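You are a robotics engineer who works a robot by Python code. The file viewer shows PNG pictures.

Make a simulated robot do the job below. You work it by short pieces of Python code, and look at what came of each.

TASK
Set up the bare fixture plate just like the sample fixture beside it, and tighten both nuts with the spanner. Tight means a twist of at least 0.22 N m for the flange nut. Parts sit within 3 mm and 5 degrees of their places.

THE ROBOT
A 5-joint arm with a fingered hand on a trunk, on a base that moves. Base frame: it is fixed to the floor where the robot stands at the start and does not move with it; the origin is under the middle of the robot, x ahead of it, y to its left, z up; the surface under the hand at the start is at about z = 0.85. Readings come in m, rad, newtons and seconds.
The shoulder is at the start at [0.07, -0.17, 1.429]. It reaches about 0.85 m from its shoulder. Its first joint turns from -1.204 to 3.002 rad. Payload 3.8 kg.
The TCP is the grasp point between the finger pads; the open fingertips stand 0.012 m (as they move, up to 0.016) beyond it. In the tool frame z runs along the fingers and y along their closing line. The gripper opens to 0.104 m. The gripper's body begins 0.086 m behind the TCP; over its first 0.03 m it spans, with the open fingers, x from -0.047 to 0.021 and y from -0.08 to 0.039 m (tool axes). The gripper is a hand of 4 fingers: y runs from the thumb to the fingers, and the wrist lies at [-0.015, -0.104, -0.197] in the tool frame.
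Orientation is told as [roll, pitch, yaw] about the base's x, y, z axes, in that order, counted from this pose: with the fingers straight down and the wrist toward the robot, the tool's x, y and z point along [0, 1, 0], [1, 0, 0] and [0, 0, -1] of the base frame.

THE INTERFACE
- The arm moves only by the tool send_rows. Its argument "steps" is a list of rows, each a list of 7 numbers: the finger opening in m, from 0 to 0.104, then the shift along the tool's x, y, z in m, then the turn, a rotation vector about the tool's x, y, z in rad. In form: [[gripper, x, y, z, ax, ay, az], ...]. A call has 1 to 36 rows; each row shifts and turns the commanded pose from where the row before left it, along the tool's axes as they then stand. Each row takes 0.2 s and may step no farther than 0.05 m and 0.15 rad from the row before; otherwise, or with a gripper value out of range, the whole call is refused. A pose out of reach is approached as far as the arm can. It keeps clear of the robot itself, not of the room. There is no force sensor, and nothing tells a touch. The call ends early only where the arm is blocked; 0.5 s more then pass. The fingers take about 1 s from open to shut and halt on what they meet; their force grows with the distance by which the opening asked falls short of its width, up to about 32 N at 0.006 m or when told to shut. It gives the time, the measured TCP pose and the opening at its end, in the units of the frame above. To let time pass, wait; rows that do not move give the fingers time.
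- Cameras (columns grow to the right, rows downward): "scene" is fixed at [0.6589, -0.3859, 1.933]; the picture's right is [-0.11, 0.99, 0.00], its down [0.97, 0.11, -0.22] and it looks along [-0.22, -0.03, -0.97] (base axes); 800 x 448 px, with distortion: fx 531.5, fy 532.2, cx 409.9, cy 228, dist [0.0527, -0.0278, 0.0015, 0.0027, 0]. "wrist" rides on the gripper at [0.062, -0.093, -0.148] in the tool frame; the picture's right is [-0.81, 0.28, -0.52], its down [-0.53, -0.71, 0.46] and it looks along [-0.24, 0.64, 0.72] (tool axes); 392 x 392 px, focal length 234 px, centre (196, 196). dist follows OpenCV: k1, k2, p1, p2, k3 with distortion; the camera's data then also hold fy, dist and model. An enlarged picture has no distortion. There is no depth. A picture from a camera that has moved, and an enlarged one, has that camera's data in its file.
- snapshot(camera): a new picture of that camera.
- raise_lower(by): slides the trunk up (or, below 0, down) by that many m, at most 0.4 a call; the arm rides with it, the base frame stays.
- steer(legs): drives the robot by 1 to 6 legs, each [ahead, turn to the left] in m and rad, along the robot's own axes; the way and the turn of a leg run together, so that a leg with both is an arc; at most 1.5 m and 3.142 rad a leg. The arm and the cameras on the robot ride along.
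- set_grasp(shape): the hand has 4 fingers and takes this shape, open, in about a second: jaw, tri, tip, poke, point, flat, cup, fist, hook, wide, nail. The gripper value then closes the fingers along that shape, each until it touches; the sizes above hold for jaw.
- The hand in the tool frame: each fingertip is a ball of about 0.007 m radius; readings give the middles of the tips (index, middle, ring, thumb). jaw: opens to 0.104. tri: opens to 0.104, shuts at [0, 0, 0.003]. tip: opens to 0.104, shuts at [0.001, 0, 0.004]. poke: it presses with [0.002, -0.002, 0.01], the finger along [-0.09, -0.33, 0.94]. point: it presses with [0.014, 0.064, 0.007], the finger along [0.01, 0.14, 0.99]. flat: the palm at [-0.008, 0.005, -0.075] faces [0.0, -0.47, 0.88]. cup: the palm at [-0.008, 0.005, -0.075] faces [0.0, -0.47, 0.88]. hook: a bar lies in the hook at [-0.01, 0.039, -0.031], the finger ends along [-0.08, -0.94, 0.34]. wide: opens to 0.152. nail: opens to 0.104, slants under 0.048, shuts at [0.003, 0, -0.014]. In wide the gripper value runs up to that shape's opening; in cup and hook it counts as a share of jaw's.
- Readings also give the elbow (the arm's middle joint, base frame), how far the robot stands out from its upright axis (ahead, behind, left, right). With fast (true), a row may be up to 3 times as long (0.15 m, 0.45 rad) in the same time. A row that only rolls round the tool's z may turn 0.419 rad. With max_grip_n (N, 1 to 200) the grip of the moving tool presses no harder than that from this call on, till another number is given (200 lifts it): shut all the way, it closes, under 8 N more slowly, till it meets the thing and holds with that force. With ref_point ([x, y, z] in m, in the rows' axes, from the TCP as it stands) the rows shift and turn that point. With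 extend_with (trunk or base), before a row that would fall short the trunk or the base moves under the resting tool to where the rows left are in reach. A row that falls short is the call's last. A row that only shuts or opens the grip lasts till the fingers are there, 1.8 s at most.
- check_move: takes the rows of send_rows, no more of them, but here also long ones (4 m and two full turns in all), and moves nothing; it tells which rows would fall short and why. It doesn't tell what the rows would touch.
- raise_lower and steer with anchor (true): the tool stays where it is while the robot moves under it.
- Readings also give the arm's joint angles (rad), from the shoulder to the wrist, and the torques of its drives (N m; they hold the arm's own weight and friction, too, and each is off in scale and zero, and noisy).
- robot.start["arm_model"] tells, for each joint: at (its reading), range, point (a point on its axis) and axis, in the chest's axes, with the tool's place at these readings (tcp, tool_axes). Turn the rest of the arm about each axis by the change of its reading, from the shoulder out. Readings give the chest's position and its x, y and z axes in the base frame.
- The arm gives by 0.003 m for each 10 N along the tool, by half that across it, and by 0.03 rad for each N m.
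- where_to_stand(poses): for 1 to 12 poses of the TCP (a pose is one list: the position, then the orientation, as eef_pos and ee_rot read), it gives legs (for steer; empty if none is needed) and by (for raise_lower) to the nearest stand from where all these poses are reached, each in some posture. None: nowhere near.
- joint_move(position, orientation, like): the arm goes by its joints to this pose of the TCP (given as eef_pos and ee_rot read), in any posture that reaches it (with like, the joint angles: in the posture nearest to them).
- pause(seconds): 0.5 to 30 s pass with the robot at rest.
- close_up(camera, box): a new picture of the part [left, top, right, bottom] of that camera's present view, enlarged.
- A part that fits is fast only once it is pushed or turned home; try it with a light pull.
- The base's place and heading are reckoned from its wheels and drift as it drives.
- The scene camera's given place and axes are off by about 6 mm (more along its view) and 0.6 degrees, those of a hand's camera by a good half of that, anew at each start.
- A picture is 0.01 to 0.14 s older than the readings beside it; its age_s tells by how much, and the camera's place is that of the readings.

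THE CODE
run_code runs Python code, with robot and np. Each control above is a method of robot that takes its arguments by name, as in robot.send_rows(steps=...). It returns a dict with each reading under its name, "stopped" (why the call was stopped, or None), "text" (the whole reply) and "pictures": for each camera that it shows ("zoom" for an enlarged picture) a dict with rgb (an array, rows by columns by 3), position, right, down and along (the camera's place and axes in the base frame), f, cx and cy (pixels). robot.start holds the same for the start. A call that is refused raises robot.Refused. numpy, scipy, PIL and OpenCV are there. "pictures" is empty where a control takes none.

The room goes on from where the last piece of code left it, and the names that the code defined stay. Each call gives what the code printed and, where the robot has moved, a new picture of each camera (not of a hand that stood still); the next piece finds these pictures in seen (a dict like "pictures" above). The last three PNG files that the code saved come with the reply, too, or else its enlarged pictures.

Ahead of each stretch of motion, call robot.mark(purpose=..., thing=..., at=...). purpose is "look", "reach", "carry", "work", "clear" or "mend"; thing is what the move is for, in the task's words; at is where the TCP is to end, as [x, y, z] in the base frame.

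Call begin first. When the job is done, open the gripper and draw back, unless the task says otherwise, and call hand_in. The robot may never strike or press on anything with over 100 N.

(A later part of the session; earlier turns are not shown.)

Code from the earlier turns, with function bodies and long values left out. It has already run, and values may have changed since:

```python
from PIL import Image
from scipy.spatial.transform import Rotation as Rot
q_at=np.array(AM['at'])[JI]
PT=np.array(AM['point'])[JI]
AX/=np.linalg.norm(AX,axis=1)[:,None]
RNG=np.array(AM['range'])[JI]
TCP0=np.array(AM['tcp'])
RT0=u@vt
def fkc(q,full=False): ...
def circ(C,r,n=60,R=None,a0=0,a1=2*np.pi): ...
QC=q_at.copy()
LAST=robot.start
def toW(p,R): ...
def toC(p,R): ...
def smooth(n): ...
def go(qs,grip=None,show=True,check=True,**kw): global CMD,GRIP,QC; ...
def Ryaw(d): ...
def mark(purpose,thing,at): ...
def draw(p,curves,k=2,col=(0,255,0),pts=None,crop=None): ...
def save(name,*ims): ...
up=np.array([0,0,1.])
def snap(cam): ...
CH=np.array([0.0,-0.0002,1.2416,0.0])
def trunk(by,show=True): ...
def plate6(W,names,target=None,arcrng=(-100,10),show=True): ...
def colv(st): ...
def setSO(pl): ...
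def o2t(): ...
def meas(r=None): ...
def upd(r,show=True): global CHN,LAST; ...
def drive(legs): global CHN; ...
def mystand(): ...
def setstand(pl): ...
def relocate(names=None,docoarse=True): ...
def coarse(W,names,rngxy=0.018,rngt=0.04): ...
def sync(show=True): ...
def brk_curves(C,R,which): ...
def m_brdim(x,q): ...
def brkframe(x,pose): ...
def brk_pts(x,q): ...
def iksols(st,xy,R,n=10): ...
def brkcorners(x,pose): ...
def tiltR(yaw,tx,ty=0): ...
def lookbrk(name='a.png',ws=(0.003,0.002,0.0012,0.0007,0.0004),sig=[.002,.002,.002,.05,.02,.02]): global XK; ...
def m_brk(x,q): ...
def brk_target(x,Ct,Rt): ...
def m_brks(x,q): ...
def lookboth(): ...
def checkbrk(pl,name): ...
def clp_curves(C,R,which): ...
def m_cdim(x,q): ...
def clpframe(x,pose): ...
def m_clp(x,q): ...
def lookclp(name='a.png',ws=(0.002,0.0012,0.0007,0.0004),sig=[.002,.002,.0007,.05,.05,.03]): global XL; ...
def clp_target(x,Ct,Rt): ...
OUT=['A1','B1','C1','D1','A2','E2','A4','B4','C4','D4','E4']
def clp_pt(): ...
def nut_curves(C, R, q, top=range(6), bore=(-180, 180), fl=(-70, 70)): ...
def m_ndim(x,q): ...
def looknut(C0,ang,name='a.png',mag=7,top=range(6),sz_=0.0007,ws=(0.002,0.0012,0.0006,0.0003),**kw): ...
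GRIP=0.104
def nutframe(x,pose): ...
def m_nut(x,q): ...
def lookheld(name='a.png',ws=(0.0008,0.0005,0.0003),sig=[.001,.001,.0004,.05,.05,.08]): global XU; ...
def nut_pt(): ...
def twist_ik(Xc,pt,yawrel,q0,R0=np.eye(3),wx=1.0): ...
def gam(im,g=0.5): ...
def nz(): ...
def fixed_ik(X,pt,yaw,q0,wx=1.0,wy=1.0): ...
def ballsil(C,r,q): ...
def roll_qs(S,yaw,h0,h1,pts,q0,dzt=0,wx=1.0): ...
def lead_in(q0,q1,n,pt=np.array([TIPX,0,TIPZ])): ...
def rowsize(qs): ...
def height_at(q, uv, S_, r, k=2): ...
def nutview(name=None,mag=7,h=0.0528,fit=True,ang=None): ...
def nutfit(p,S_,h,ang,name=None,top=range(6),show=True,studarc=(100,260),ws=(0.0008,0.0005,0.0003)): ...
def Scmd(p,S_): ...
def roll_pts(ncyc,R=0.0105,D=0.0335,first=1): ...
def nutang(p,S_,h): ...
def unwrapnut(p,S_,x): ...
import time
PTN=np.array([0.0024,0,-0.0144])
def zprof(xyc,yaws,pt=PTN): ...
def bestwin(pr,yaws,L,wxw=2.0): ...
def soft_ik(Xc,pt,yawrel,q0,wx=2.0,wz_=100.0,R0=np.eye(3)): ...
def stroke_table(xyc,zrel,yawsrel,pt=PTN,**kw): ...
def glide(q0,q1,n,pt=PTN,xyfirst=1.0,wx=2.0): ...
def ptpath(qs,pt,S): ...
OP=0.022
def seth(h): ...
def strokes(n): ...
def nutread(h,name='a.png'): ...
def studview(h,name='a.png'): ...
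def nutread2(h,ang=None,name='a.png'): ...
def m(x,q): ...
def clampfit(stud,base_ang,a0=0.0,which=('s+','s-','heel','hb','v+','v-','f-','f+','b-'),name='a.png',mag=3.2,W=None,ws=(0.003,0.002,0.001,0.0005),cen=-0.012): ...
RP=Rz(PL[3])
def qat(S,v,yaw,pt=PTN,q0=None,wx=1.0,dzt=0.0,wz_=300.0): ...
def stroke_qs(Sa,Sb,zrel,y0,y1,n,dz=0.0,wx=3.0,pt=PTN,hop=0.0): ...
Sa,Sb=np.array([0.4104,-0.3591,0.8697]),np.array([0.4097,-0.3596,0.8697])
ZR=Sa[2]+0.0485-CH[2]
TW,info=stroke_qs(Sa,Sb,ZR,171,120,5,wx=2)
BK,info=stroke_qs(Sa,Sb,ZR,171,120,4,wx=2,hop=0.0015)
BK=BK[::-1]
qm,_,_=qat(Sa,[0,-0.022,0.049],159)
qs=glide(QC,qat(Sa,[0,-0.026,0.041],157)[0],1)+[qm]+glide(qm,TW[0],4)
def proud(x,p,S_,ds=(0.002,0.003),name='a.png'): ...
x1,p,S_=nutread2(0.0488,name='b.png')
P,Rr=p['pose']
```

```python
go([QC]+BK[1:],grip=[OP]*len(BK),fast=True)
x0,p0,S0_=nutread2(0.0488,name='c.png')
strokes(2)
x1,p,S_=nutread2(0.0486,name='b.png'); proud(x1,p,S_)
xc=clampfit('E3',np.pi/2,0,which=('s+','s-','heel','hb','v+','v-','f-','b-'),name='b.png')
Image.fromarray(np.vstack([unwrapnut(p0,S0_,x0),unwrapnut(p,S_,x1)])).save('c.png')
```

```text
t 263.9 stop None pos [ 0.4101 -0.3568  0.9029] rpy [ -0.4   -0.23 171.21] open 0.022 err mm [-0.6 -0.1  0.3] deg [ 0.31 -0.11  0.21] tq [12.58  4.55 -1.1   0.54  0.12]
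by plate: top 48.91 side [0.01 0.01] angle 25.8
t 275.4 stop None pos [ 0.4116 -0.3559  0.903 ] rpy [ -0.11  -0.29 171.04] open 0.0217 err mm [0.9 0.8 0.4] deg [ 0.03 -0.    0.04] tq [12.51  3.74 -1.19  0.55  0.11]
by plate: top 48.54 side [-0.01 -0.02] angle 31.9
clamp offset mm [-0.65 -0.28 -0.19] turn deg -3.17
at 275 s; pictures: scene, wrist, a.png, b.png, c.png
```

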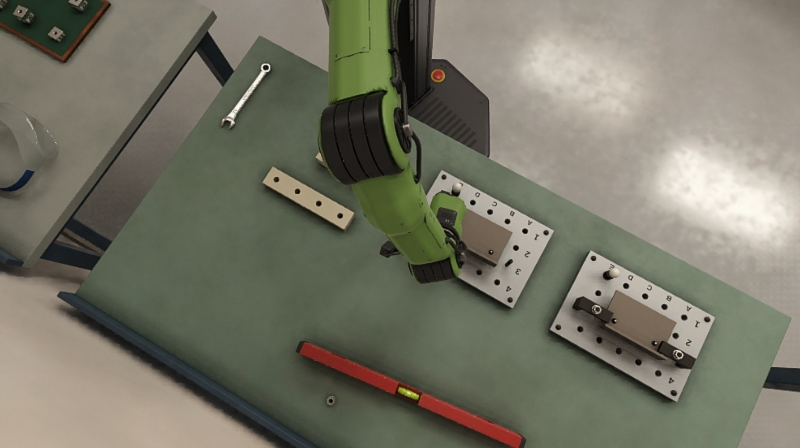

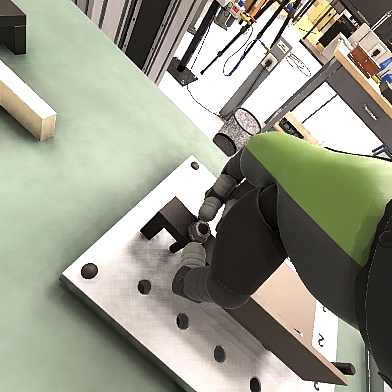

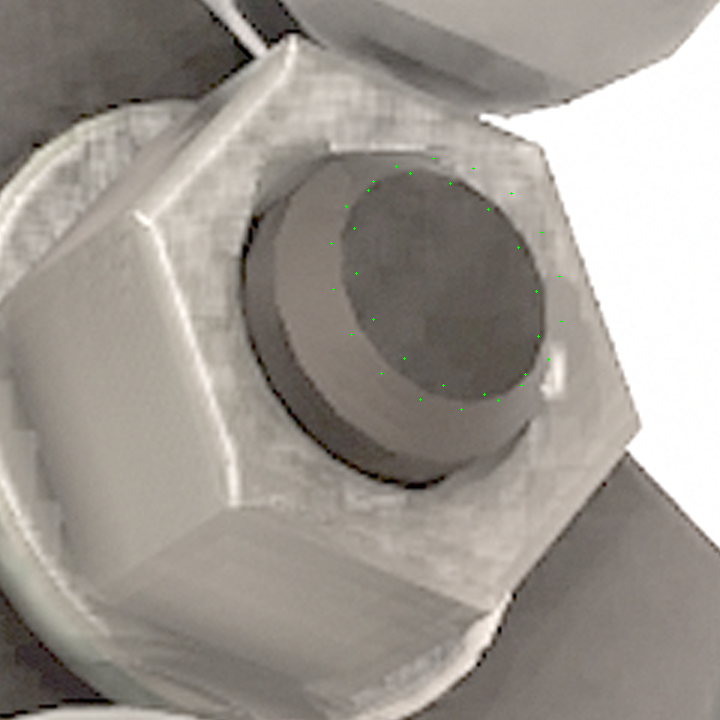

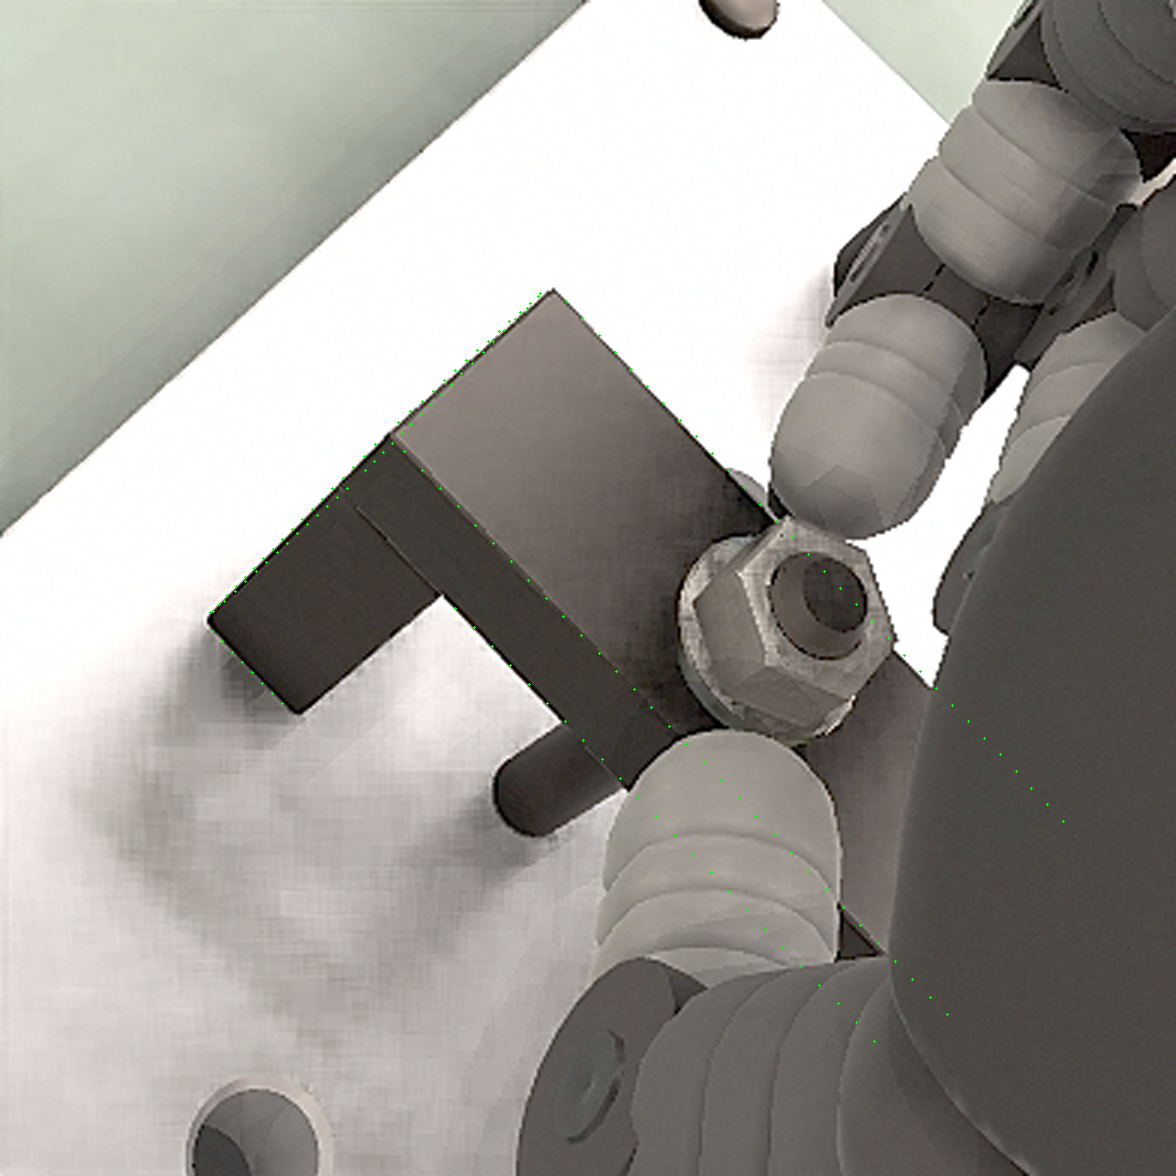

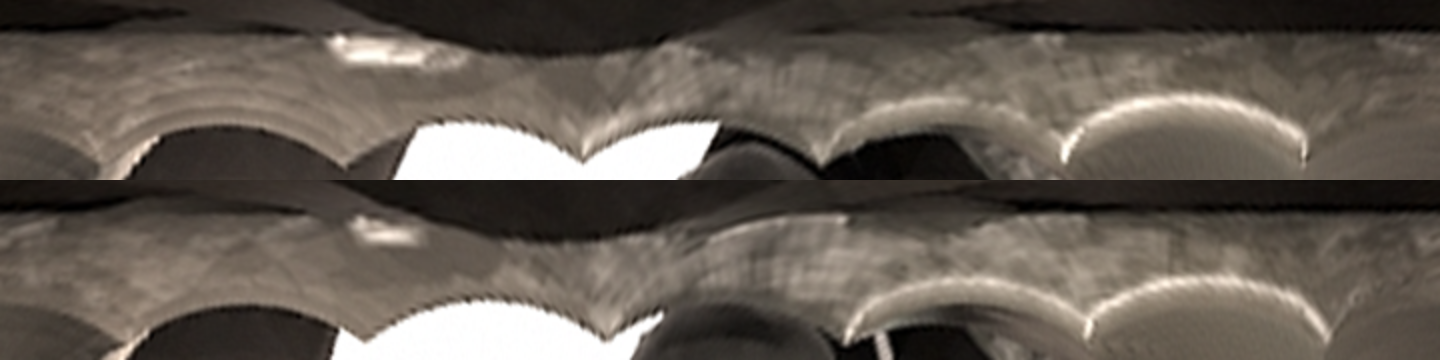

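```python
strokes(1)
x1,p,S_=nutread2(0.0484,name='b.png'); proud(x1,p,S_)
xc=clampfit('E3',np.pi/2,np.radians(-4),which=('s+','s-','hb','v+','v-','f-','b-'),name='b.png')
```

```text
t 279.1 stop None pos [ 0.4111 -0.3558  0.9032] rpy [ -0.29  -0.29 171.04] open 0.0221 err mm [0.4 0.9 0.6] deg [ 0.2  -0.03  0.04] tq [11.81  4.52 -1.15  0.7   0.05]
by plate: top 48.67 side [0.02 0.02] angle 55.2
clamp offset mm [-0.85 -2.12 -0.02] turn deg 4.13
at 279 s; pictures: scene, wrist, a.png, b.png
```

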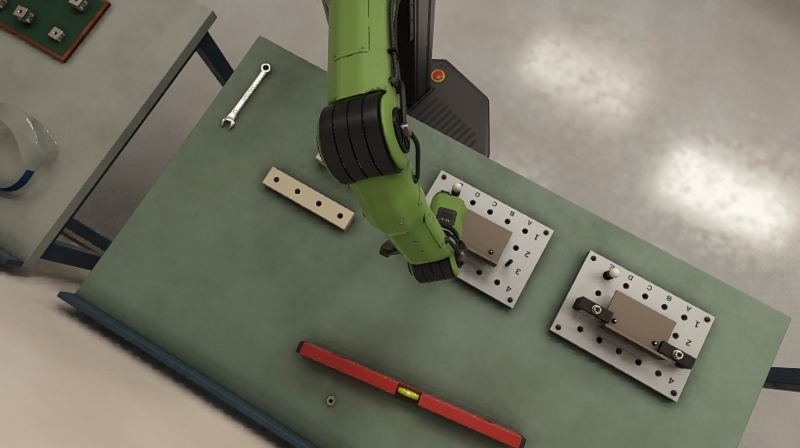

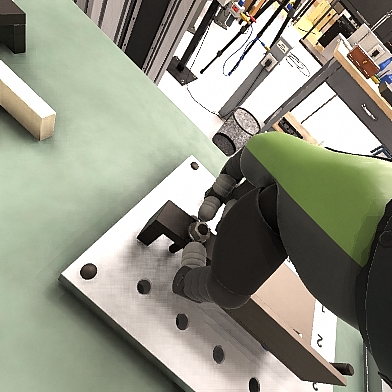

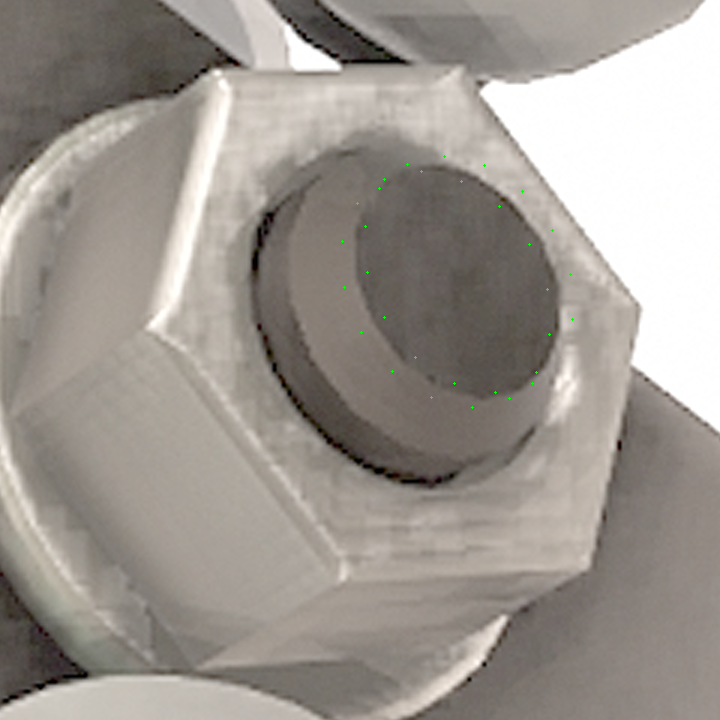

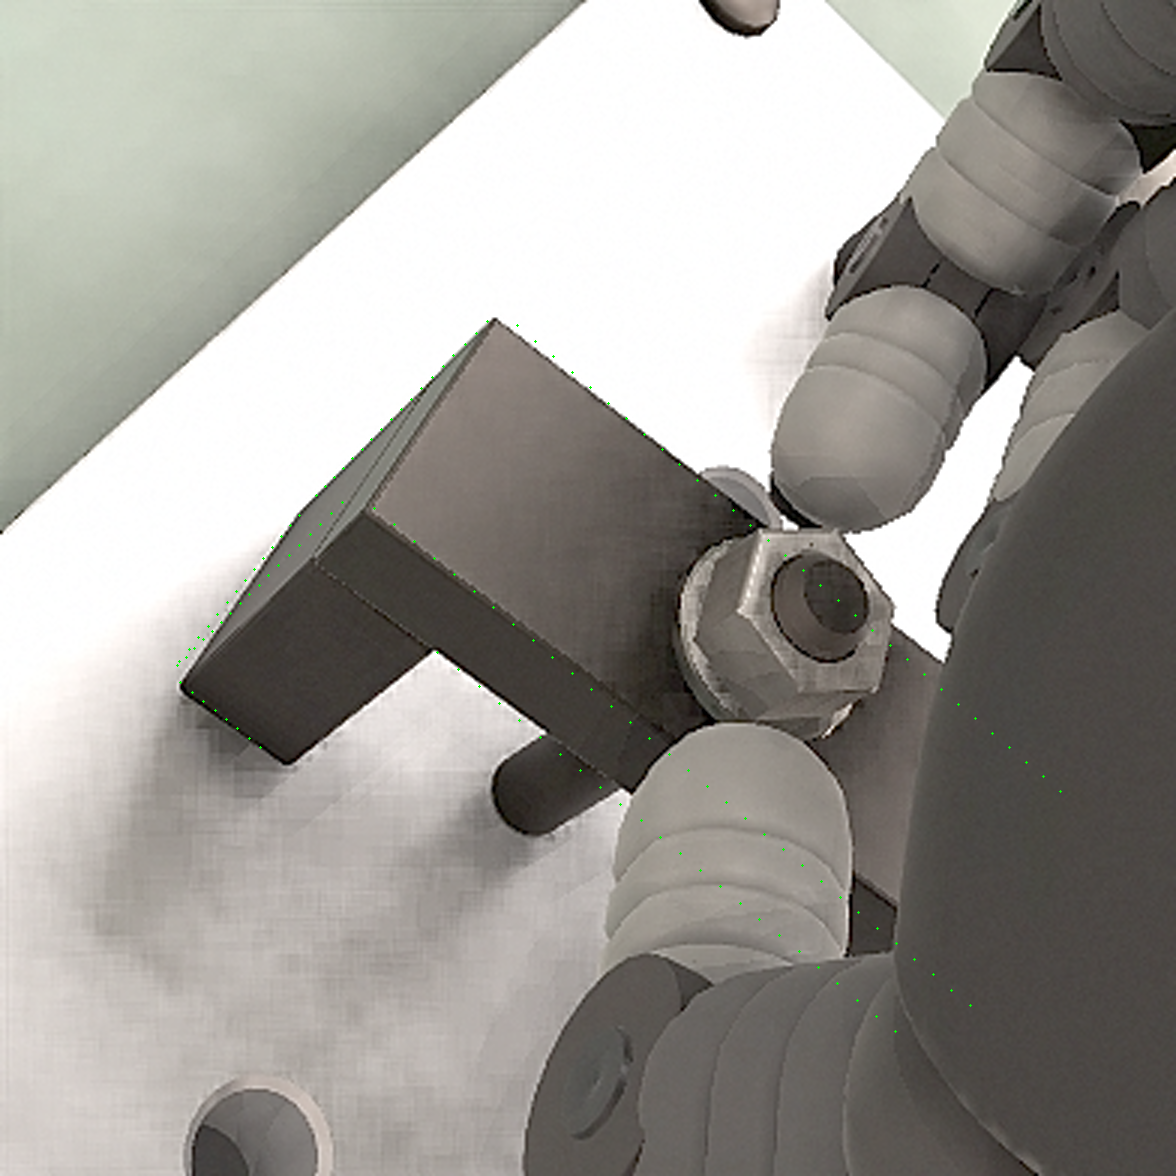

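```python
xc=clampfit('E3',np.pi/2,np.radians(8),which=('s+','s-','heel','hb','v+','v-','f-','b-'),name='b.png')
t0=time.time()
# table of upright z and tilt gradients for the TCP on a grid, for all relative yaws
GX=np.arange(0.10,0.66,0.03); GY=np.arange(-0.72,-0.04,0.03); GYAW=np.arange(-30,141,10)
def fk_batch(Q):
    N=len(Q); R=np.tile(np.eye(3),(N,1,1)); t=np.zeros((N,3)); pts=[];axs=[]
    for i in range(5):
        pts.append(R@PT[i]+t); axs.append(R@AX[i])
        Ri=Rot.from_rotvec(np.outer(Q[:,i]-q_at[i],AX[i]/np.linalg.norm(AX[i]))).as_matrix(); t=np.einsum('nij,nj->ni',R,PT[i]-Ri@PT[i])+t; R=R@Ri
    return R@TCP0+t,R@RT0,np.stack(pts,1),np.stack(axs,1)
def ik_batch(XY,Rt,Q0,pt,it=40):
    Q=Q0.copy()
    for k in range(it):
        P,R,pts,axs=fk_batch(Q); X=P+R@pt
        e=np.c_[XY-X[:,:2],0.3*Rot.from_matrix(Rt@R.transpose(0,2,1)).as_rotvec()]
        Jv=np.cross(axs,X[:,None]-pts); J=np.concatenate([Jv[:,:,:2],0.3*axs],2).transpose(0,2,1)
        d=np.linalg.solve(J.transpose(0,2,1)@J+1e-6*np.eye(5),np.einsum('nij,ni->nj',J,e)[...,None])[...,0]
        d*=np.minimum(1,0.25/(np.abs(d).max(1)+1e-12))[:,None]; Q=np.clip(Q+d,RNG[:,0],RNG[:,1])
    P,R,pts,axs=fk_batch(Q); X=P+R@pt; e=np.linalg.norm(np.c_[XY-X[:,:2],0.3*Rot.from_matrix(Rt@R.transpose(0,2,1)).as_rotvec()],axis=1)
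    Jv=np.cross(axs,X[:,None]-pts); J=np.concatenate([Jv[:,:,:2],axs],2).transpose(0,2,1)
    g=np.linalg.solve(J.transpose(0,2,1)+1e-9*np.eye(5),Jv[:,:,2][...,None])[...,0]   # dz per (dx,dy,wx,wy,wz) in chest axes
    gt=np.einsum('nij,ni->nj',R,g[:,2:])*np.pi/180
    return Q,X[:,2],e,gt[:,:2],g[:,:2]
def table(pt,GX,GY,GYAW):
    XY=np.array([(x,y) for x in GX for y in GY]); N=len(XY); res={}
    i0=int(np.abs(GYAW-50).argmin()); Q0=np.tile([-0.9,1.8,1.5,0.5,1.3],(N,1))
    for rng in (range(i0,len(GYAW)),range(i0-1,-1,-1)):
        Q=Q0 if rng.start==i0 else res[i0][0]
        for i in rng:
            res[i]=ik_batch(XY,np.tile(Ryaw(GYAW[i]),(N,1,1)),Q,pt,it=40 if i==i0 else 15); Q=res[i][0]
    Qs,Zs,Es,Gs=[np.stack([res[i][k] for i in range(len(GYAW))],1) for k in range(4)]
    ok=(Es<1e-5)&((Qs-RNG[:,0]).min(2)>0.03)&((RNG[:,1]-Qs).min(2)>0.03)&(Qs[...,2]>0.3)
    return XY,Qs,Zs,Gs,ok
def windows(T,L,wts=(1,1)):
    XY,Qs,Zs,Gs,ok=T; n=L//10+1; ge=np.sqrt((Gs[...,0]/wts[0])**2+(Gs[...,1]/wts[1])**2); out=[]
    for i in range(len(GYAW)-n+1):
        z=Zs[:,i:i+n]; g=ge[:,i:i+n]; c=(np.abs(z[:,:,None]-z[:,None])/(g[:,:,None]+g[:,None])).max((1,2)); c[~ok[:,i:i+n].all(1)]=99; out.append(c)
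    return np.array(out).T
TS={}
for sgn in (1,-1):
    TS[sgn]=table(np.array([0.0024+sgn*0.075,0,-0.0095]),GX,GY,GYAW)
    for L in (40,60,80,100):
        c=windows(TS[sgn],L); idx=np.dstack(np.unravel_index(np.argsort(c,axis=None)[:6],c.shape))[0]
        print(sgn,L,[(tuple(TS[sgn][0][i].round(2).tolist()),int(GYAW[j]),round(float(c[i,j]),1)) for i,j in idx])
print(time.time()-t0)
```

```text
clamp offset mm [-0.44 -0.73 -0.08] turn deg 7.79
1 40 [((0.4, -0.39), 80, 1.3), ((0.34, -0.36), 80, 1.3), ((0.37, -0.45), 70, 1.3), ((0.4, -0.45), 70, 1.4), ((0.37, -0.42), 70, 1.5), ((0.37, -0.36), 80, 1.6)]
1 60 [((0.4, -0.45), 60, 2.4), ((0.4, -0.42), 60, 3.1), ((0.4, -0.39), 60, 3.6), ((0.37, -0.39), 60, 3.7), ((0.4, -0.45), 50, 3.8), ((0.37, -0.45), 50, 4.0)]
1 80 [((0.4, -0.45), 40, 5.3), ((0.4, -0.42), 40, 6.2), ((0.4, -0.39), 40, 6.9), ((0.4, -0.45), 30, 7.2), ((0.37, -0.39), 40, 7.5), ((0.37, -0.45), 30, 7.8)]
1 100 [((0.4, -0.45), 20, 9.1), ((0.4, -0.42), 20, 10.1), ((0.4, -0.39), 20, 10.9), ((0.4, -0.45), 10, 11.2), ((0.37, -0.39), 20, 11.8), ((0.37, -0.51), 0, 12.0)]
-1 40 [((0.25, -0.45), -20, 0.2), ((0.25, -0.42), -10, 0.2), ((0.49, -0.24), 70, 0.3), ((0.46, -0.36), 60, 0.5), ((0.49, -0.33), 70, 0.5), ((0.49, -0.36), 70, 0.5)]
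-1 60 [((0.52, -0.3), 50, 0.8), ((0.49, -0.36), 50, 0.9), ((0.52, -0.33), 60, 0.9), ((0.52, -0.33), 50, 0.9), ((0.52, -0.3), 60, 0.9), ((0.49, -0.39), 40, 1.3)]
-1 80 [((0.52, -0.36), 40, 1.4), ((0.52, -0.33), 40, 1.5), ((0.52, -0.36), 30, 1.7), ((0.52, -0.36), 10, 1.7), ((0.52, -0.36), 20, 1.7), ((0.52, -0.3), 40, 2.0)]
-1 100 [((0.52, -0.36), 10, 1.7), ((0.52, -0.36), 20, 1.7), ((0.52, -0.39), 10, 2.2), ((0.52, -0.33), 20, 2.3), ((0.55, -0.36), 20, 2.4), ((0.52, -0.39), 0, 2.7)]
0.8300719261169434
at 279 s; pictures: b.png
```

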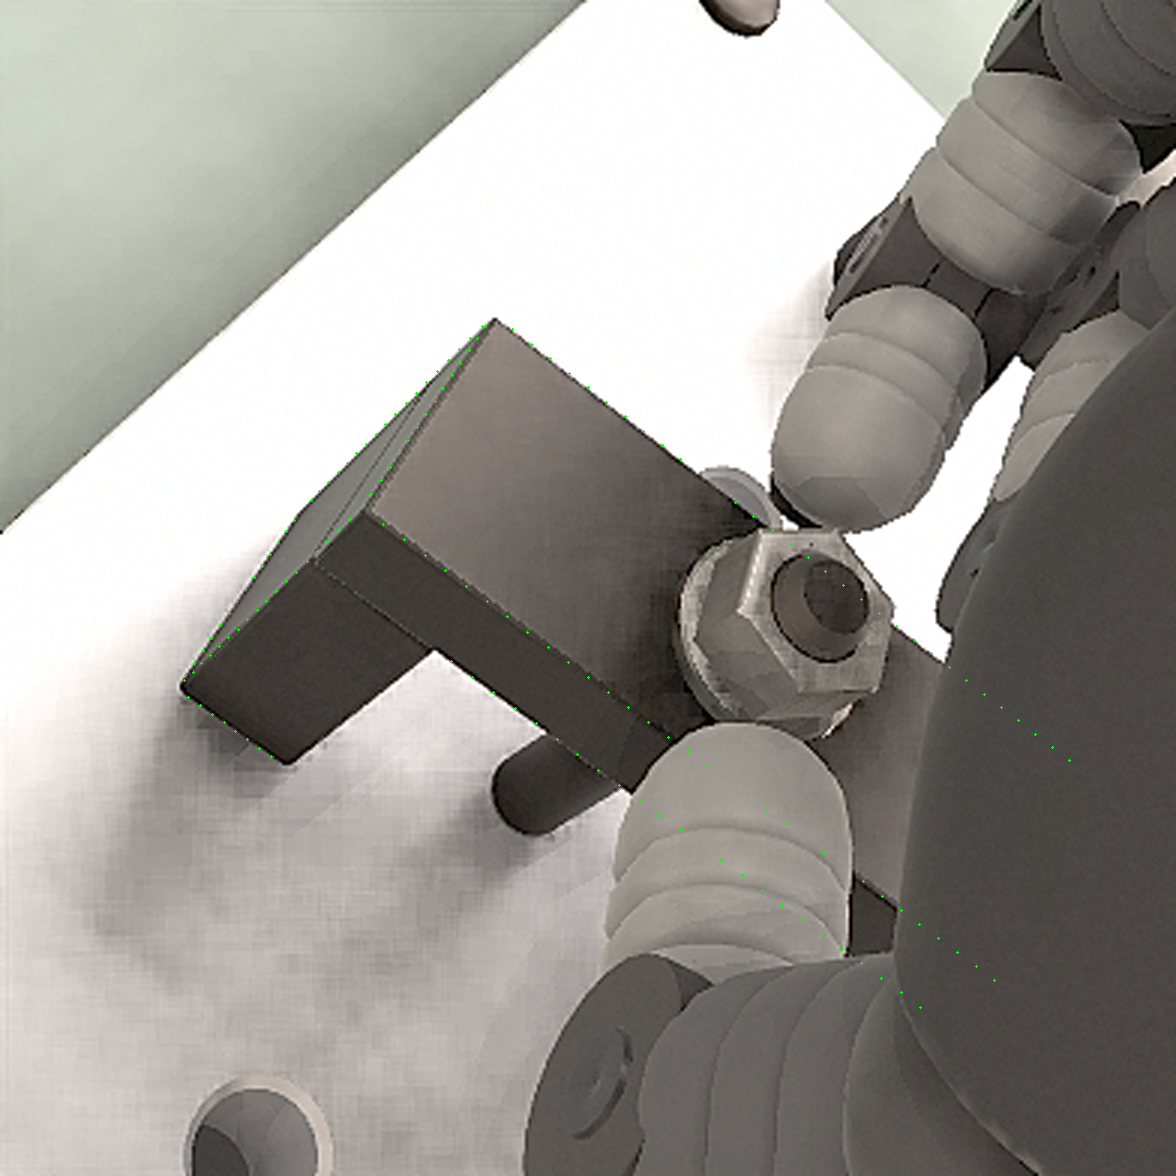

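```python
PTT=np.array([0.0008,0,0.0038])
def shape(s):
    global GRIP
    r=upd(robot.set_grasp(shape=s)); GRIP=0.104; return r
mark('mend','first clamp',Sa+RP@[0.004,-0.026,0.042])
trunk(0.0432)
shape('tip')
q1,w_,d_=qat(Sa,[0.0045,-0.026,0.0378],157,pt=PTT,dzt=-0.025); print(w_,d_)
qs=glide(QC,q1,5,pt=PTT); ptpath(qs,PTT,Sa)
go(qs,grip=[0.08,0.055,0.032,0.032,0.032])
trunk(-0.025)
W=snap('wrist'); xc=clampfit('E3',np.pi/2,np.radians(8),which=('s+','s-','heel','hb','v+','v-','f-','b-'),W=W,cen=-0.025)
F_,Rp=plate6(W,OUT); Sh=Scmd(W,F_('E3')); print(Sh,LAST['fingertips'])
```

```text
t 280.2 stop None pos [ 0.4119 -0.3563  0.9465] rpy [ -0.34  -0.4  170.92] open 0.0221 err mm [1.2 0.4 0.7] deg [ 0.28  0.07 -0.08] tq [12.48  4.8  -1.65  0.74  0.1 ]
t 281.1 stop None pos [ 0.4117 -0.356   0.947 ] rpy [ -0.34  -0.4  170.92] open 0.0905 err mm [1.  0.7 1.2] deg [ 0.28  0.07 -0.08] tq [12.13  4.46 -1.56  0.61  0.08]
[-3.6282  0.9608  0.0006] [ 0.0011  0.0005 -0.0027]
   [-0.6 -1.7 71.1] [ -0.   -0.6 169.3]
   [-2.1 -8.2 68.9] [  0.2  -1.3 165.9]
   [ -3.9 -15.8  66.3] [  0.5  -2.2 162.1]
   [ -5.4 -22.3  64. ] [  0.8  -3.1 158.7]
   [ -6.2 -25.7  62.8] [  1.   -3.6 157. ]
t 282.8 stop None pos [ 0.4056 -0.383   0.9364] rpy [  0.97  -3.84 156.77] open 0.0368 err mm [0.8 1.  0.1] deg [ 0.07  0.2  -0.2 ] tq [10.42  5.56 -1.    0.66  0.04]
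t 283.8 stop None pos [ 0.4067 -0.3823  0.9112] rpy [  0.92  -3.55 157.06] open 0.0278 err mm [ 1.9  1.7 -0.1] deg [ 0.01 -0.09  0.08] tq [10.21  4.53 -1.32  0.68  0.03]
clamp offset mm [-0.14 -1.21 -0.12] turn deg 6.64
plate6 mm/mrad [ 2.07  2.01 -0.3  -0.01  0.03  3.92] ['A4', 'B4', 'C4', 'D4', 'E4'] rms 0.14
[ 0.4097 -0.3597  0.8695] [[-0.0003, 0.0229, 0.0039], [-0.0091, -0.0035, -0.0467], [-0.0246, -0.0069, -0.0552], [-0.0004, -0.0239, 0.003]]
at 284 s; pictures: scene, wrist, a.png
```

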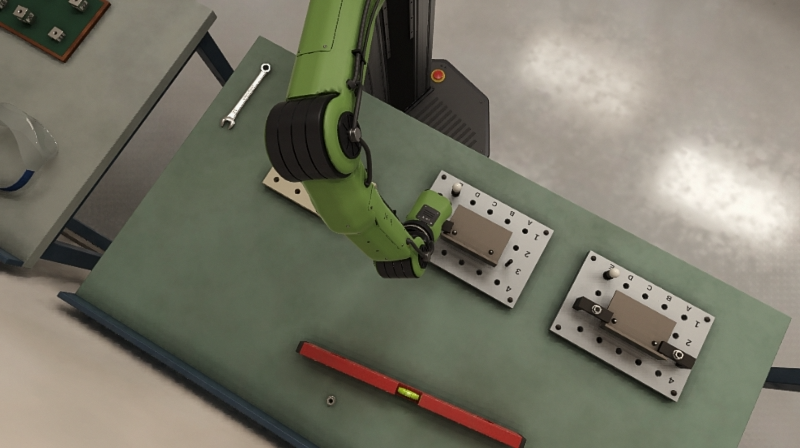

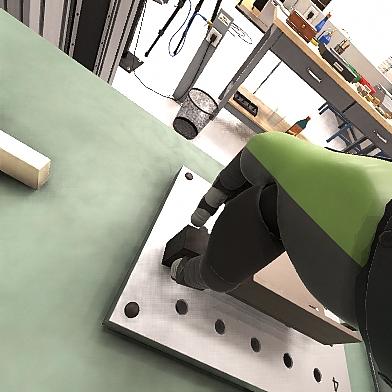

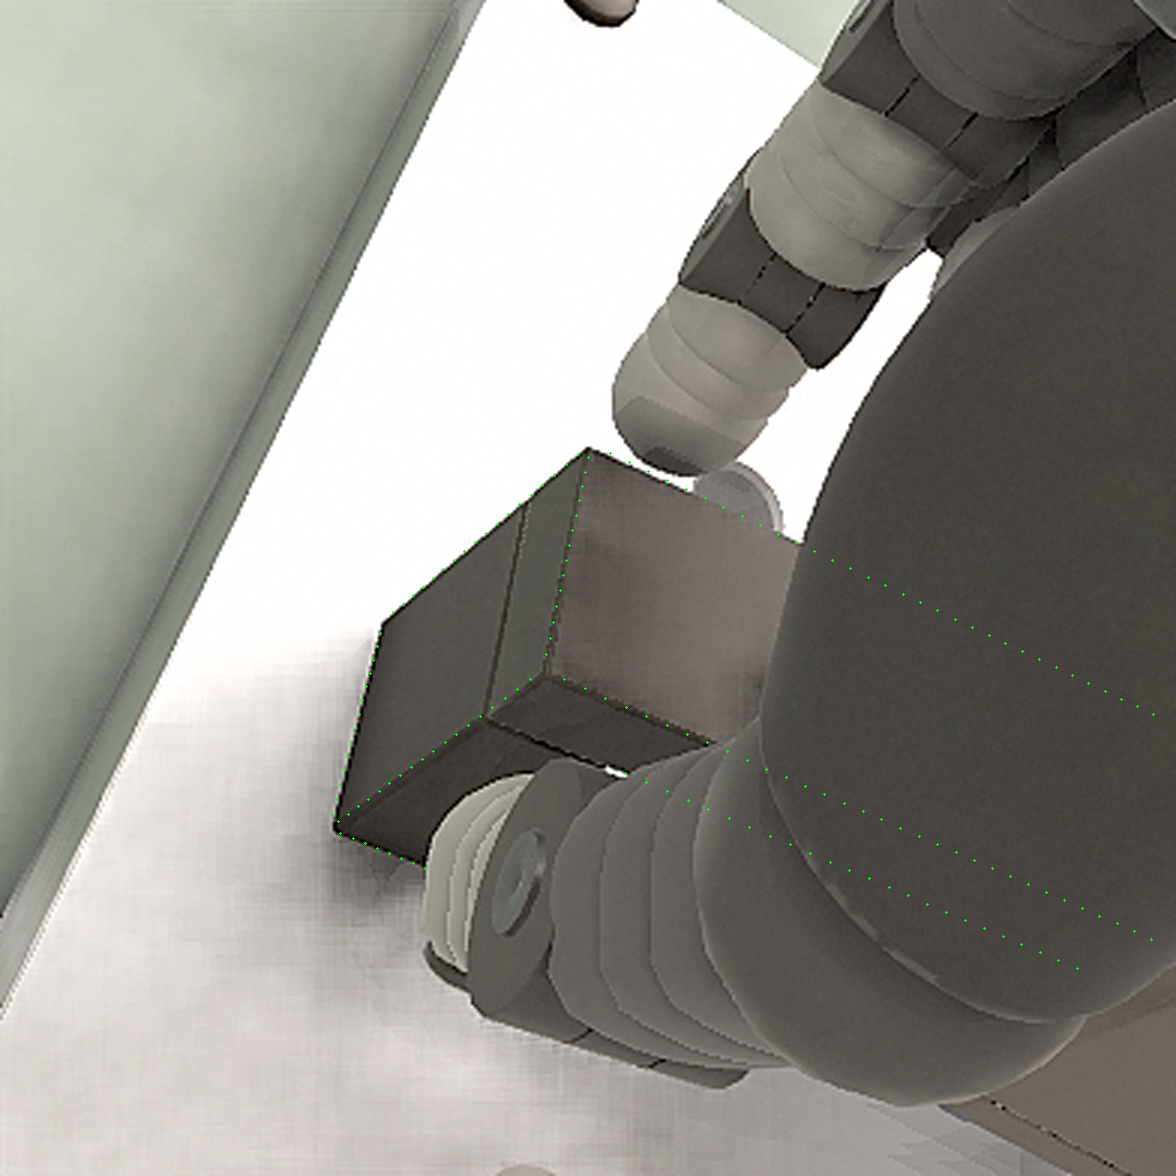

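```python
q1,w_,d_=qat(Sh,[-0.0060,-0.026,0.0380],157,pt=PTT); print(w_,d_)
go(glide(QC,q1,4,pt=PTT))
W=snap('wrist'); xc=clampfit('E3',np.pi/2,np.radians(1),which=('s+','s-','heel','hb','v+','v-','f-'),W=W,cen=-0.025)
```

```text
[-3.4049  0.9903  0.0005] [ 0.0011  0.0005 -0.0027]
t 285.0 stop None pos [ 0.3956 -0.381   0.9109] rpy [  0.97  -3.38 157.06] open 0.0302 err mm [ 1.1 -0.6 -0.4] deg [ 0.01 -0.03  0.08] tq [10.86  5.2  -0.68  0.71  0.07]
clamp offset mm [-0.38  0.49 -0.05] turn deg 4.01
at 285 s; pictures: scene, wrist, a.png
```

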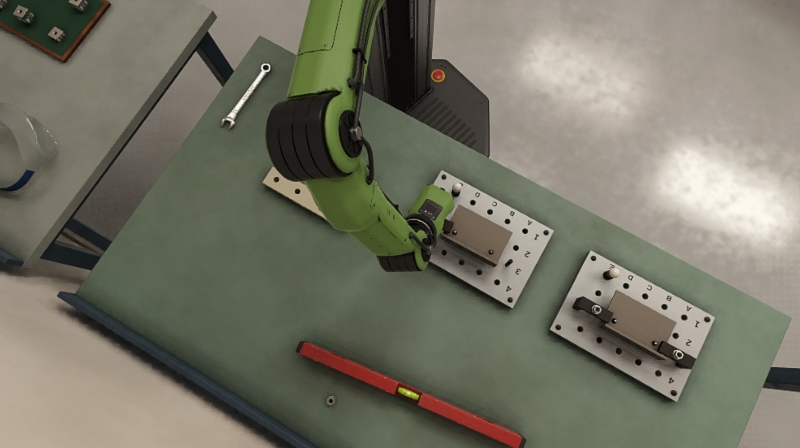

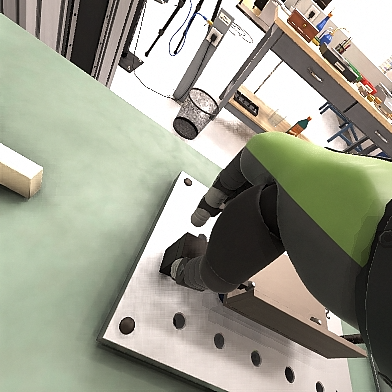

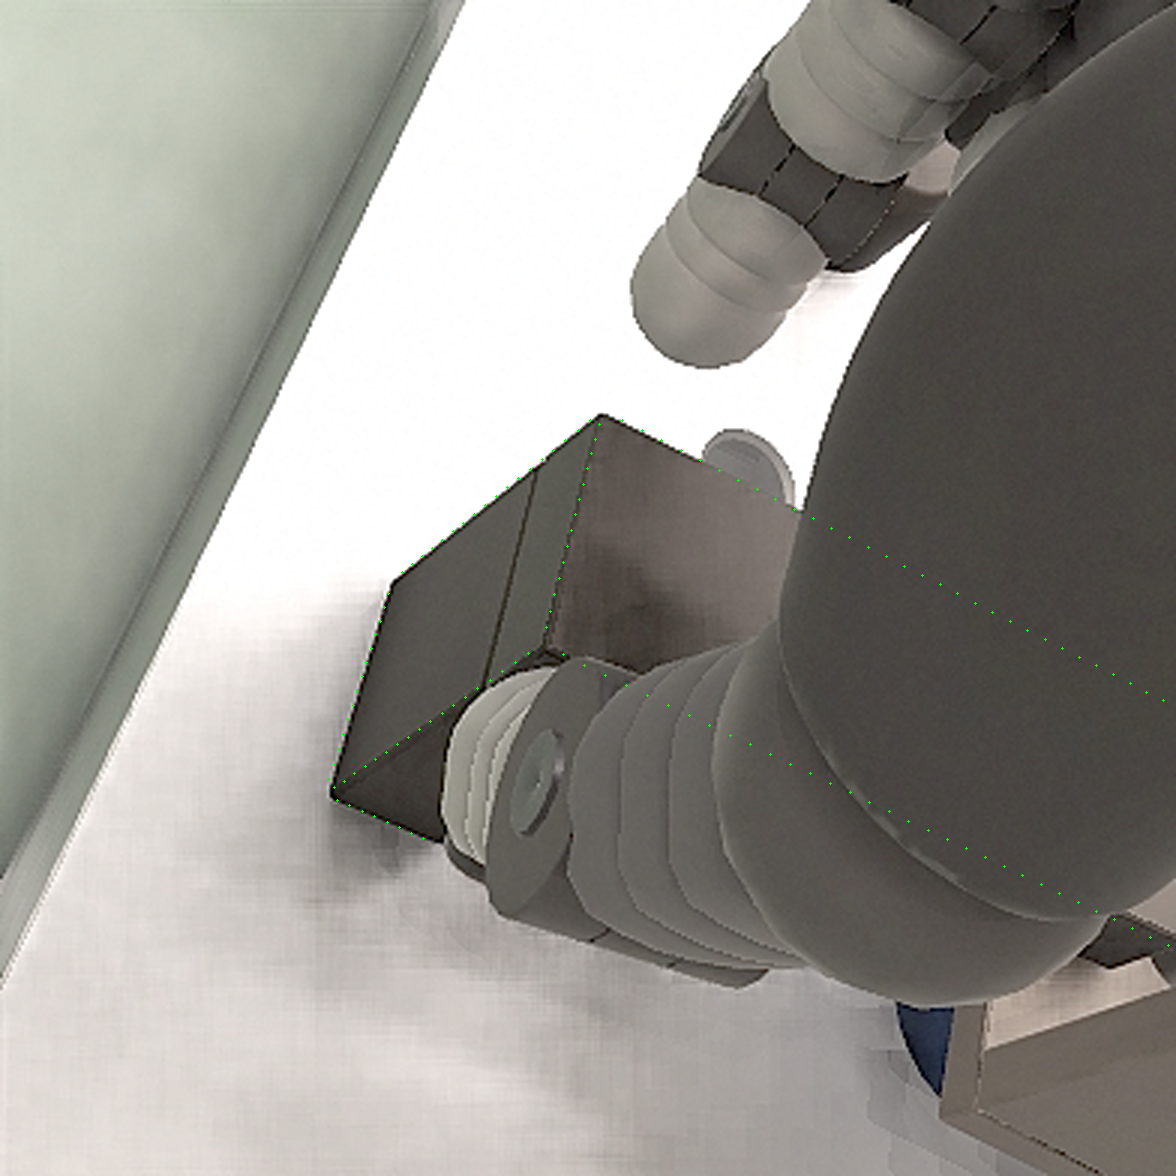

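```python
q1,w_,d_=qat(Sh,[-0.0077,-0.026,0.0380],157,pt=PTT)
go([q1])
W=snap('wrist'); xc=clampfit('E3',np.pi/2,np.radians(1),which=('s+','s-','heel','hb','v+','v-','f-'),W=W,cen=-0.025)
```

```text
t 285.4 stop None pos [ 0.3936 -0.3795  0.9111] rpy [  0.97  -3.32 157.  ] open 0.0315 err mm [ 0.7  0.3 -0.2] deg [ 0.01 -0.    0.03] tq [11.    5.13 -0.34  0.64  0.1 ]
clamp offset mm [-0.44  0.64 -0.15] turn deg 1.01
at 285 s; pictures: scene, wrist, a.png
```

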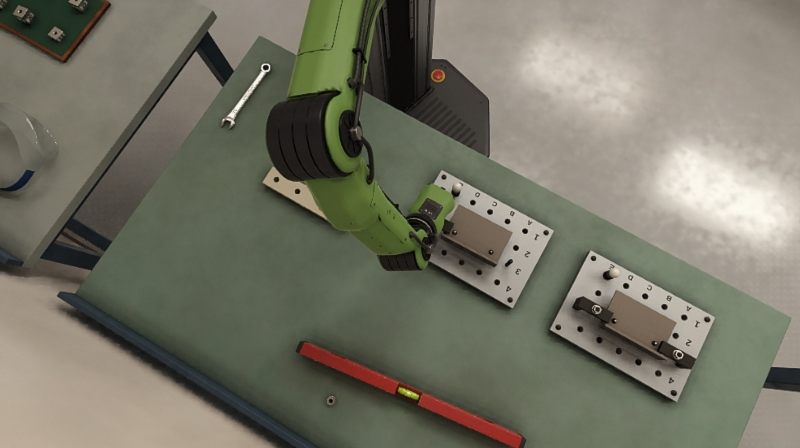

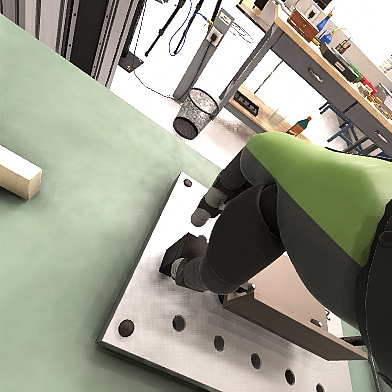

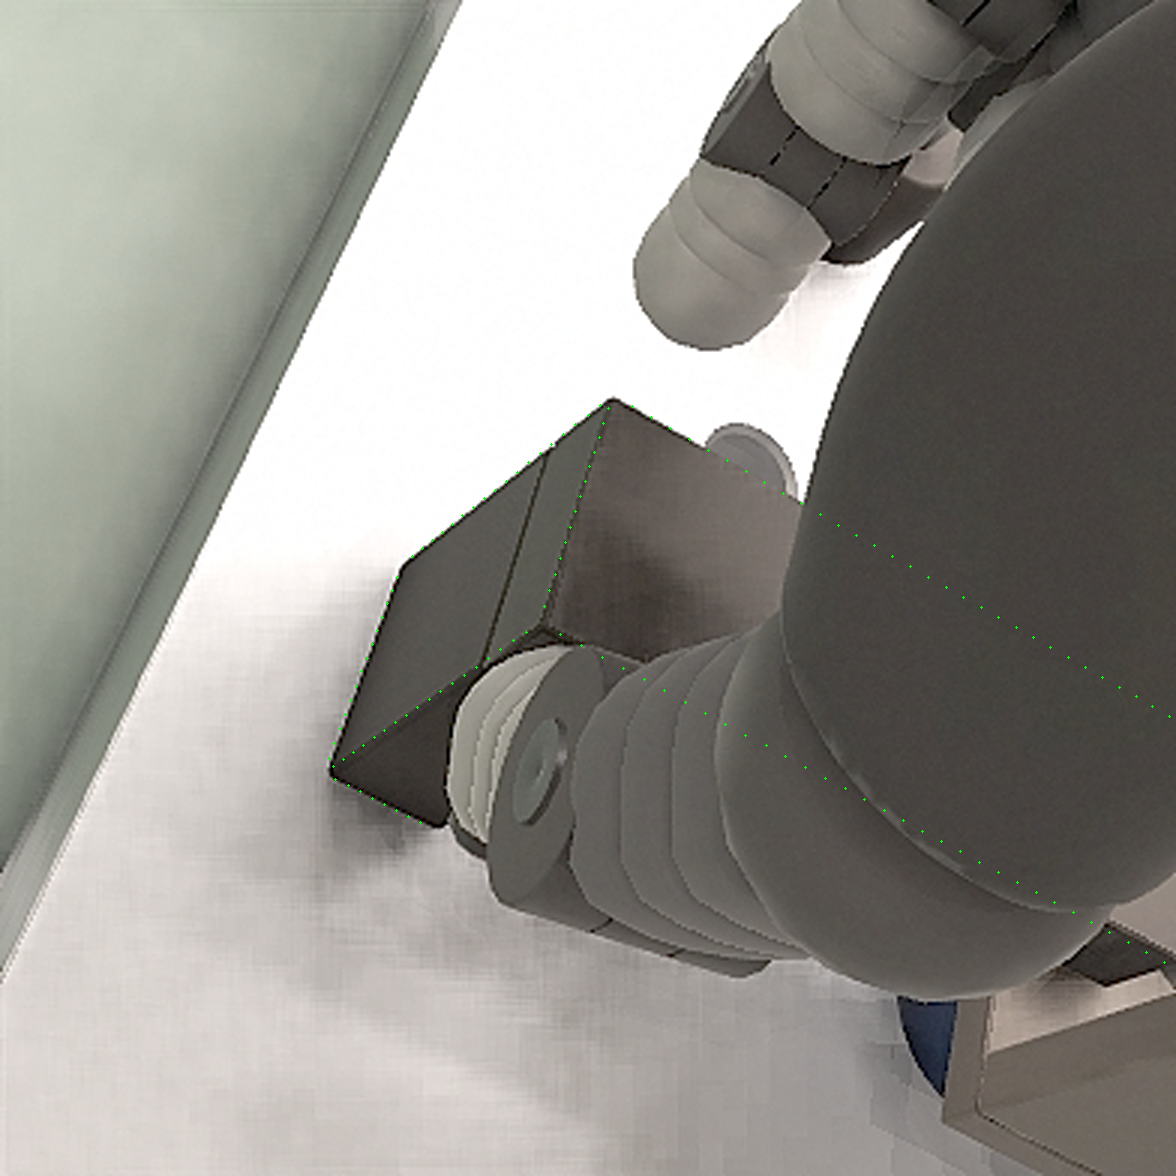

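```python
Sa,Sb=np.array([0.4104,-0.3591,0.8696]),np.array([0.4097,-0.3599,0.8694])
ZR=Sa[2]+0.0473-CH[2]; print(ZR)
TW,info=stroke_qs(Sa,Sb,ZR,173,123,5,wx=2,pt=PTT); print(info.round(1).T)
BK,info=stroke_qs(Sa,Sb,ZR,173,123,4,wx=2,hop=0.002,pt=PTT); BK=BK[::-1]
T0,info=stroke_qs((Sa+Sb)/2,Sb,ZR,150,123,3,wx=2,pt=PTT)
qm,_,_=qat(Sa,[0,-0.020,0.046],156,pt=PTT)
qs=[qat(Sa,[-0.002,-0.025,0.040],157,pt=PTT)[0],qm]+glide(qm,T0[0],4,pt=PTT); ptpath(qs,PTT,Sa); print(rowsize(qs))
mark('work','first flange nut',toW(*fkc(T0[0]))[0])
go(qs,grip=[0.032]*4+[OP]*2)
go(T0,grip=[0]*len(T0),fast=True); print(LAST['fingertips'])
x1,p,S_=nutread2(0.0484,name='b.png'); proud(x1,p,S_); print(Scmd(p,S_))
```

```text
-0.3627999999999998
[[173.  166.8 154.9 141.1 129.2 123. ]
 [ -1.3   0.2   1.3   0.7  -0.2  -0.6]
 [ -0.1  -0.1  -1.5  -1.6   0.7   2.5]
 [ -0.    0.    0.    0.   -0.   -0. ]]
   [-11.7 -22.2  40. ] [  1.   -3.6 157. ]
   [ -7.9 -18.4  46. ] [  1.1  -3.5 156. ]
   [ -6.6 -15.2  46.2] [  0.6  -2.7 154.9]
   [-4.1 -9.4 46.6] [ -0.3  -1.1 153. ]
   [-1.7 -3.5 47.1] [ -1.3   0.4 151. ]
   [-0.4 -0.4 47.3] [ -1.9   1.3 150. ]
(np.float64(0.0081), np.float64(0.047))
t 287.5 stop None pos [ 0.4123 -0.3567  0.9221] rpy [ -2.06   1.15 150.12] open 0.024 err mm [2.  2.2 1.4] deg [0.22 0.01 0.15] tq [10.46  5.27 -1.04  0.54  0.06]
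t 289.6 stop None pos [ 0.4104 -0.3591  0.922 ] rpy [  2.23  -0.63 123.08] open 0.0104 err mm [-0.2  0.3  1.3] deg [ 0.16 -0.21  0.09] tq [ 8.36  6.29 -1.76 -0.17 -0.05]
[[0.0012, 0.0118, 0.004], [-0.0078, -0.0032, -0.0566], [-0.0246, -0.004, -0.0651], [-0.0015, -0.0112, 0.0017]]
by plate: top 48.60 side [-0.06 -0.  ] angle 38.7
[ 0.4098 -0.36    0.8688]
at 290 s; pictures: scene, wrist, b.png, a.png
```

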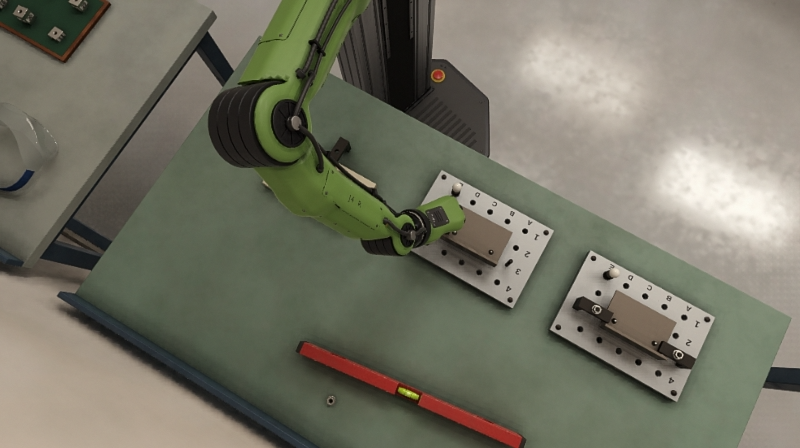

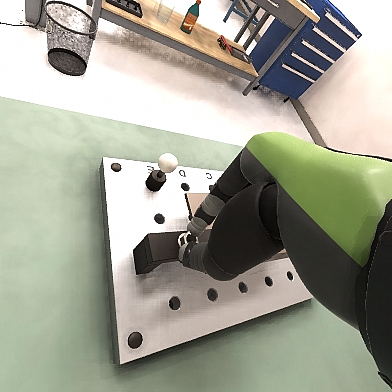

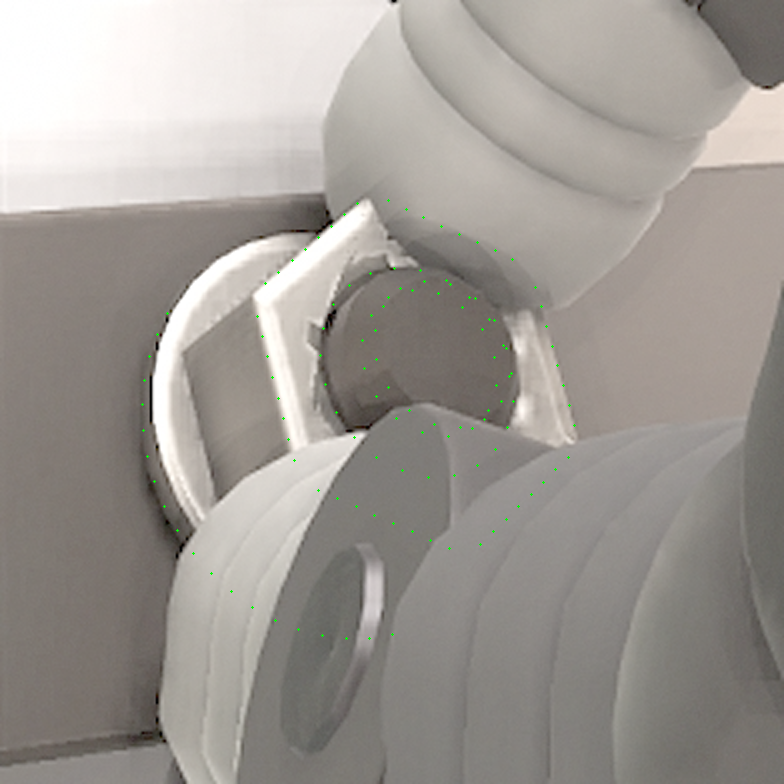

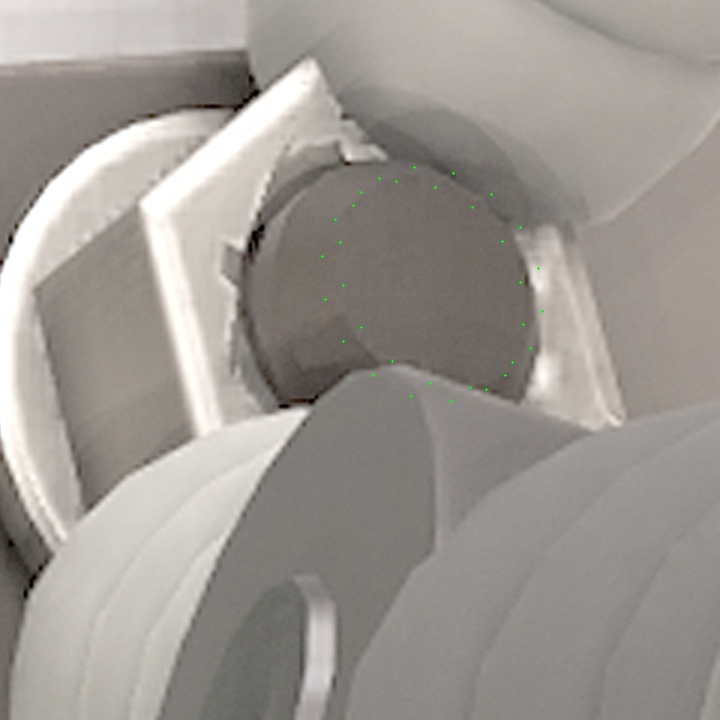

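```python
go([QC]+BK[1:]+TW,grip=[OP]*len(BK)+[0]*len(TW),fast=True); print(LAST['fingertips'])
x1,p,S_=nutread2(0.0484,name='b.png'); proud(x1,p,S_); print(Scmd(p,S_))
xc=clampfit('E3',np.pi/2,np.radians(1),which=('s+','s-','heel','hb','v+','v-','f-'),name='c.png')
```

```text
t 293.7 stop None pos [ 0.413  -0.3593  0.9221] rpy [  2.69  -0.63 123.02] open 0.0128 err mm [2.4 0.2 1.4] deg [-0.09  0.17  0.03] tq [ 9.04  6.85 -0.37  0.58  0.06]
[[0.0002, 0.0151, 0.0045], [-0.0078, -0.0027, -0.0553], [-0.0249, -0.0052, -0.062], [0.0005, -0.0106, 0.0027]]
by plate: top 48.59 side [0.15 0.01] angle 53.5
[ 0.4084 -0.3596  0.8692]
clamp offset mm [ 0.29 -0.4   0.37] turn deg 0.85
at 294 s; pictures: scene, wrist, b.png, a.png, c.png
```

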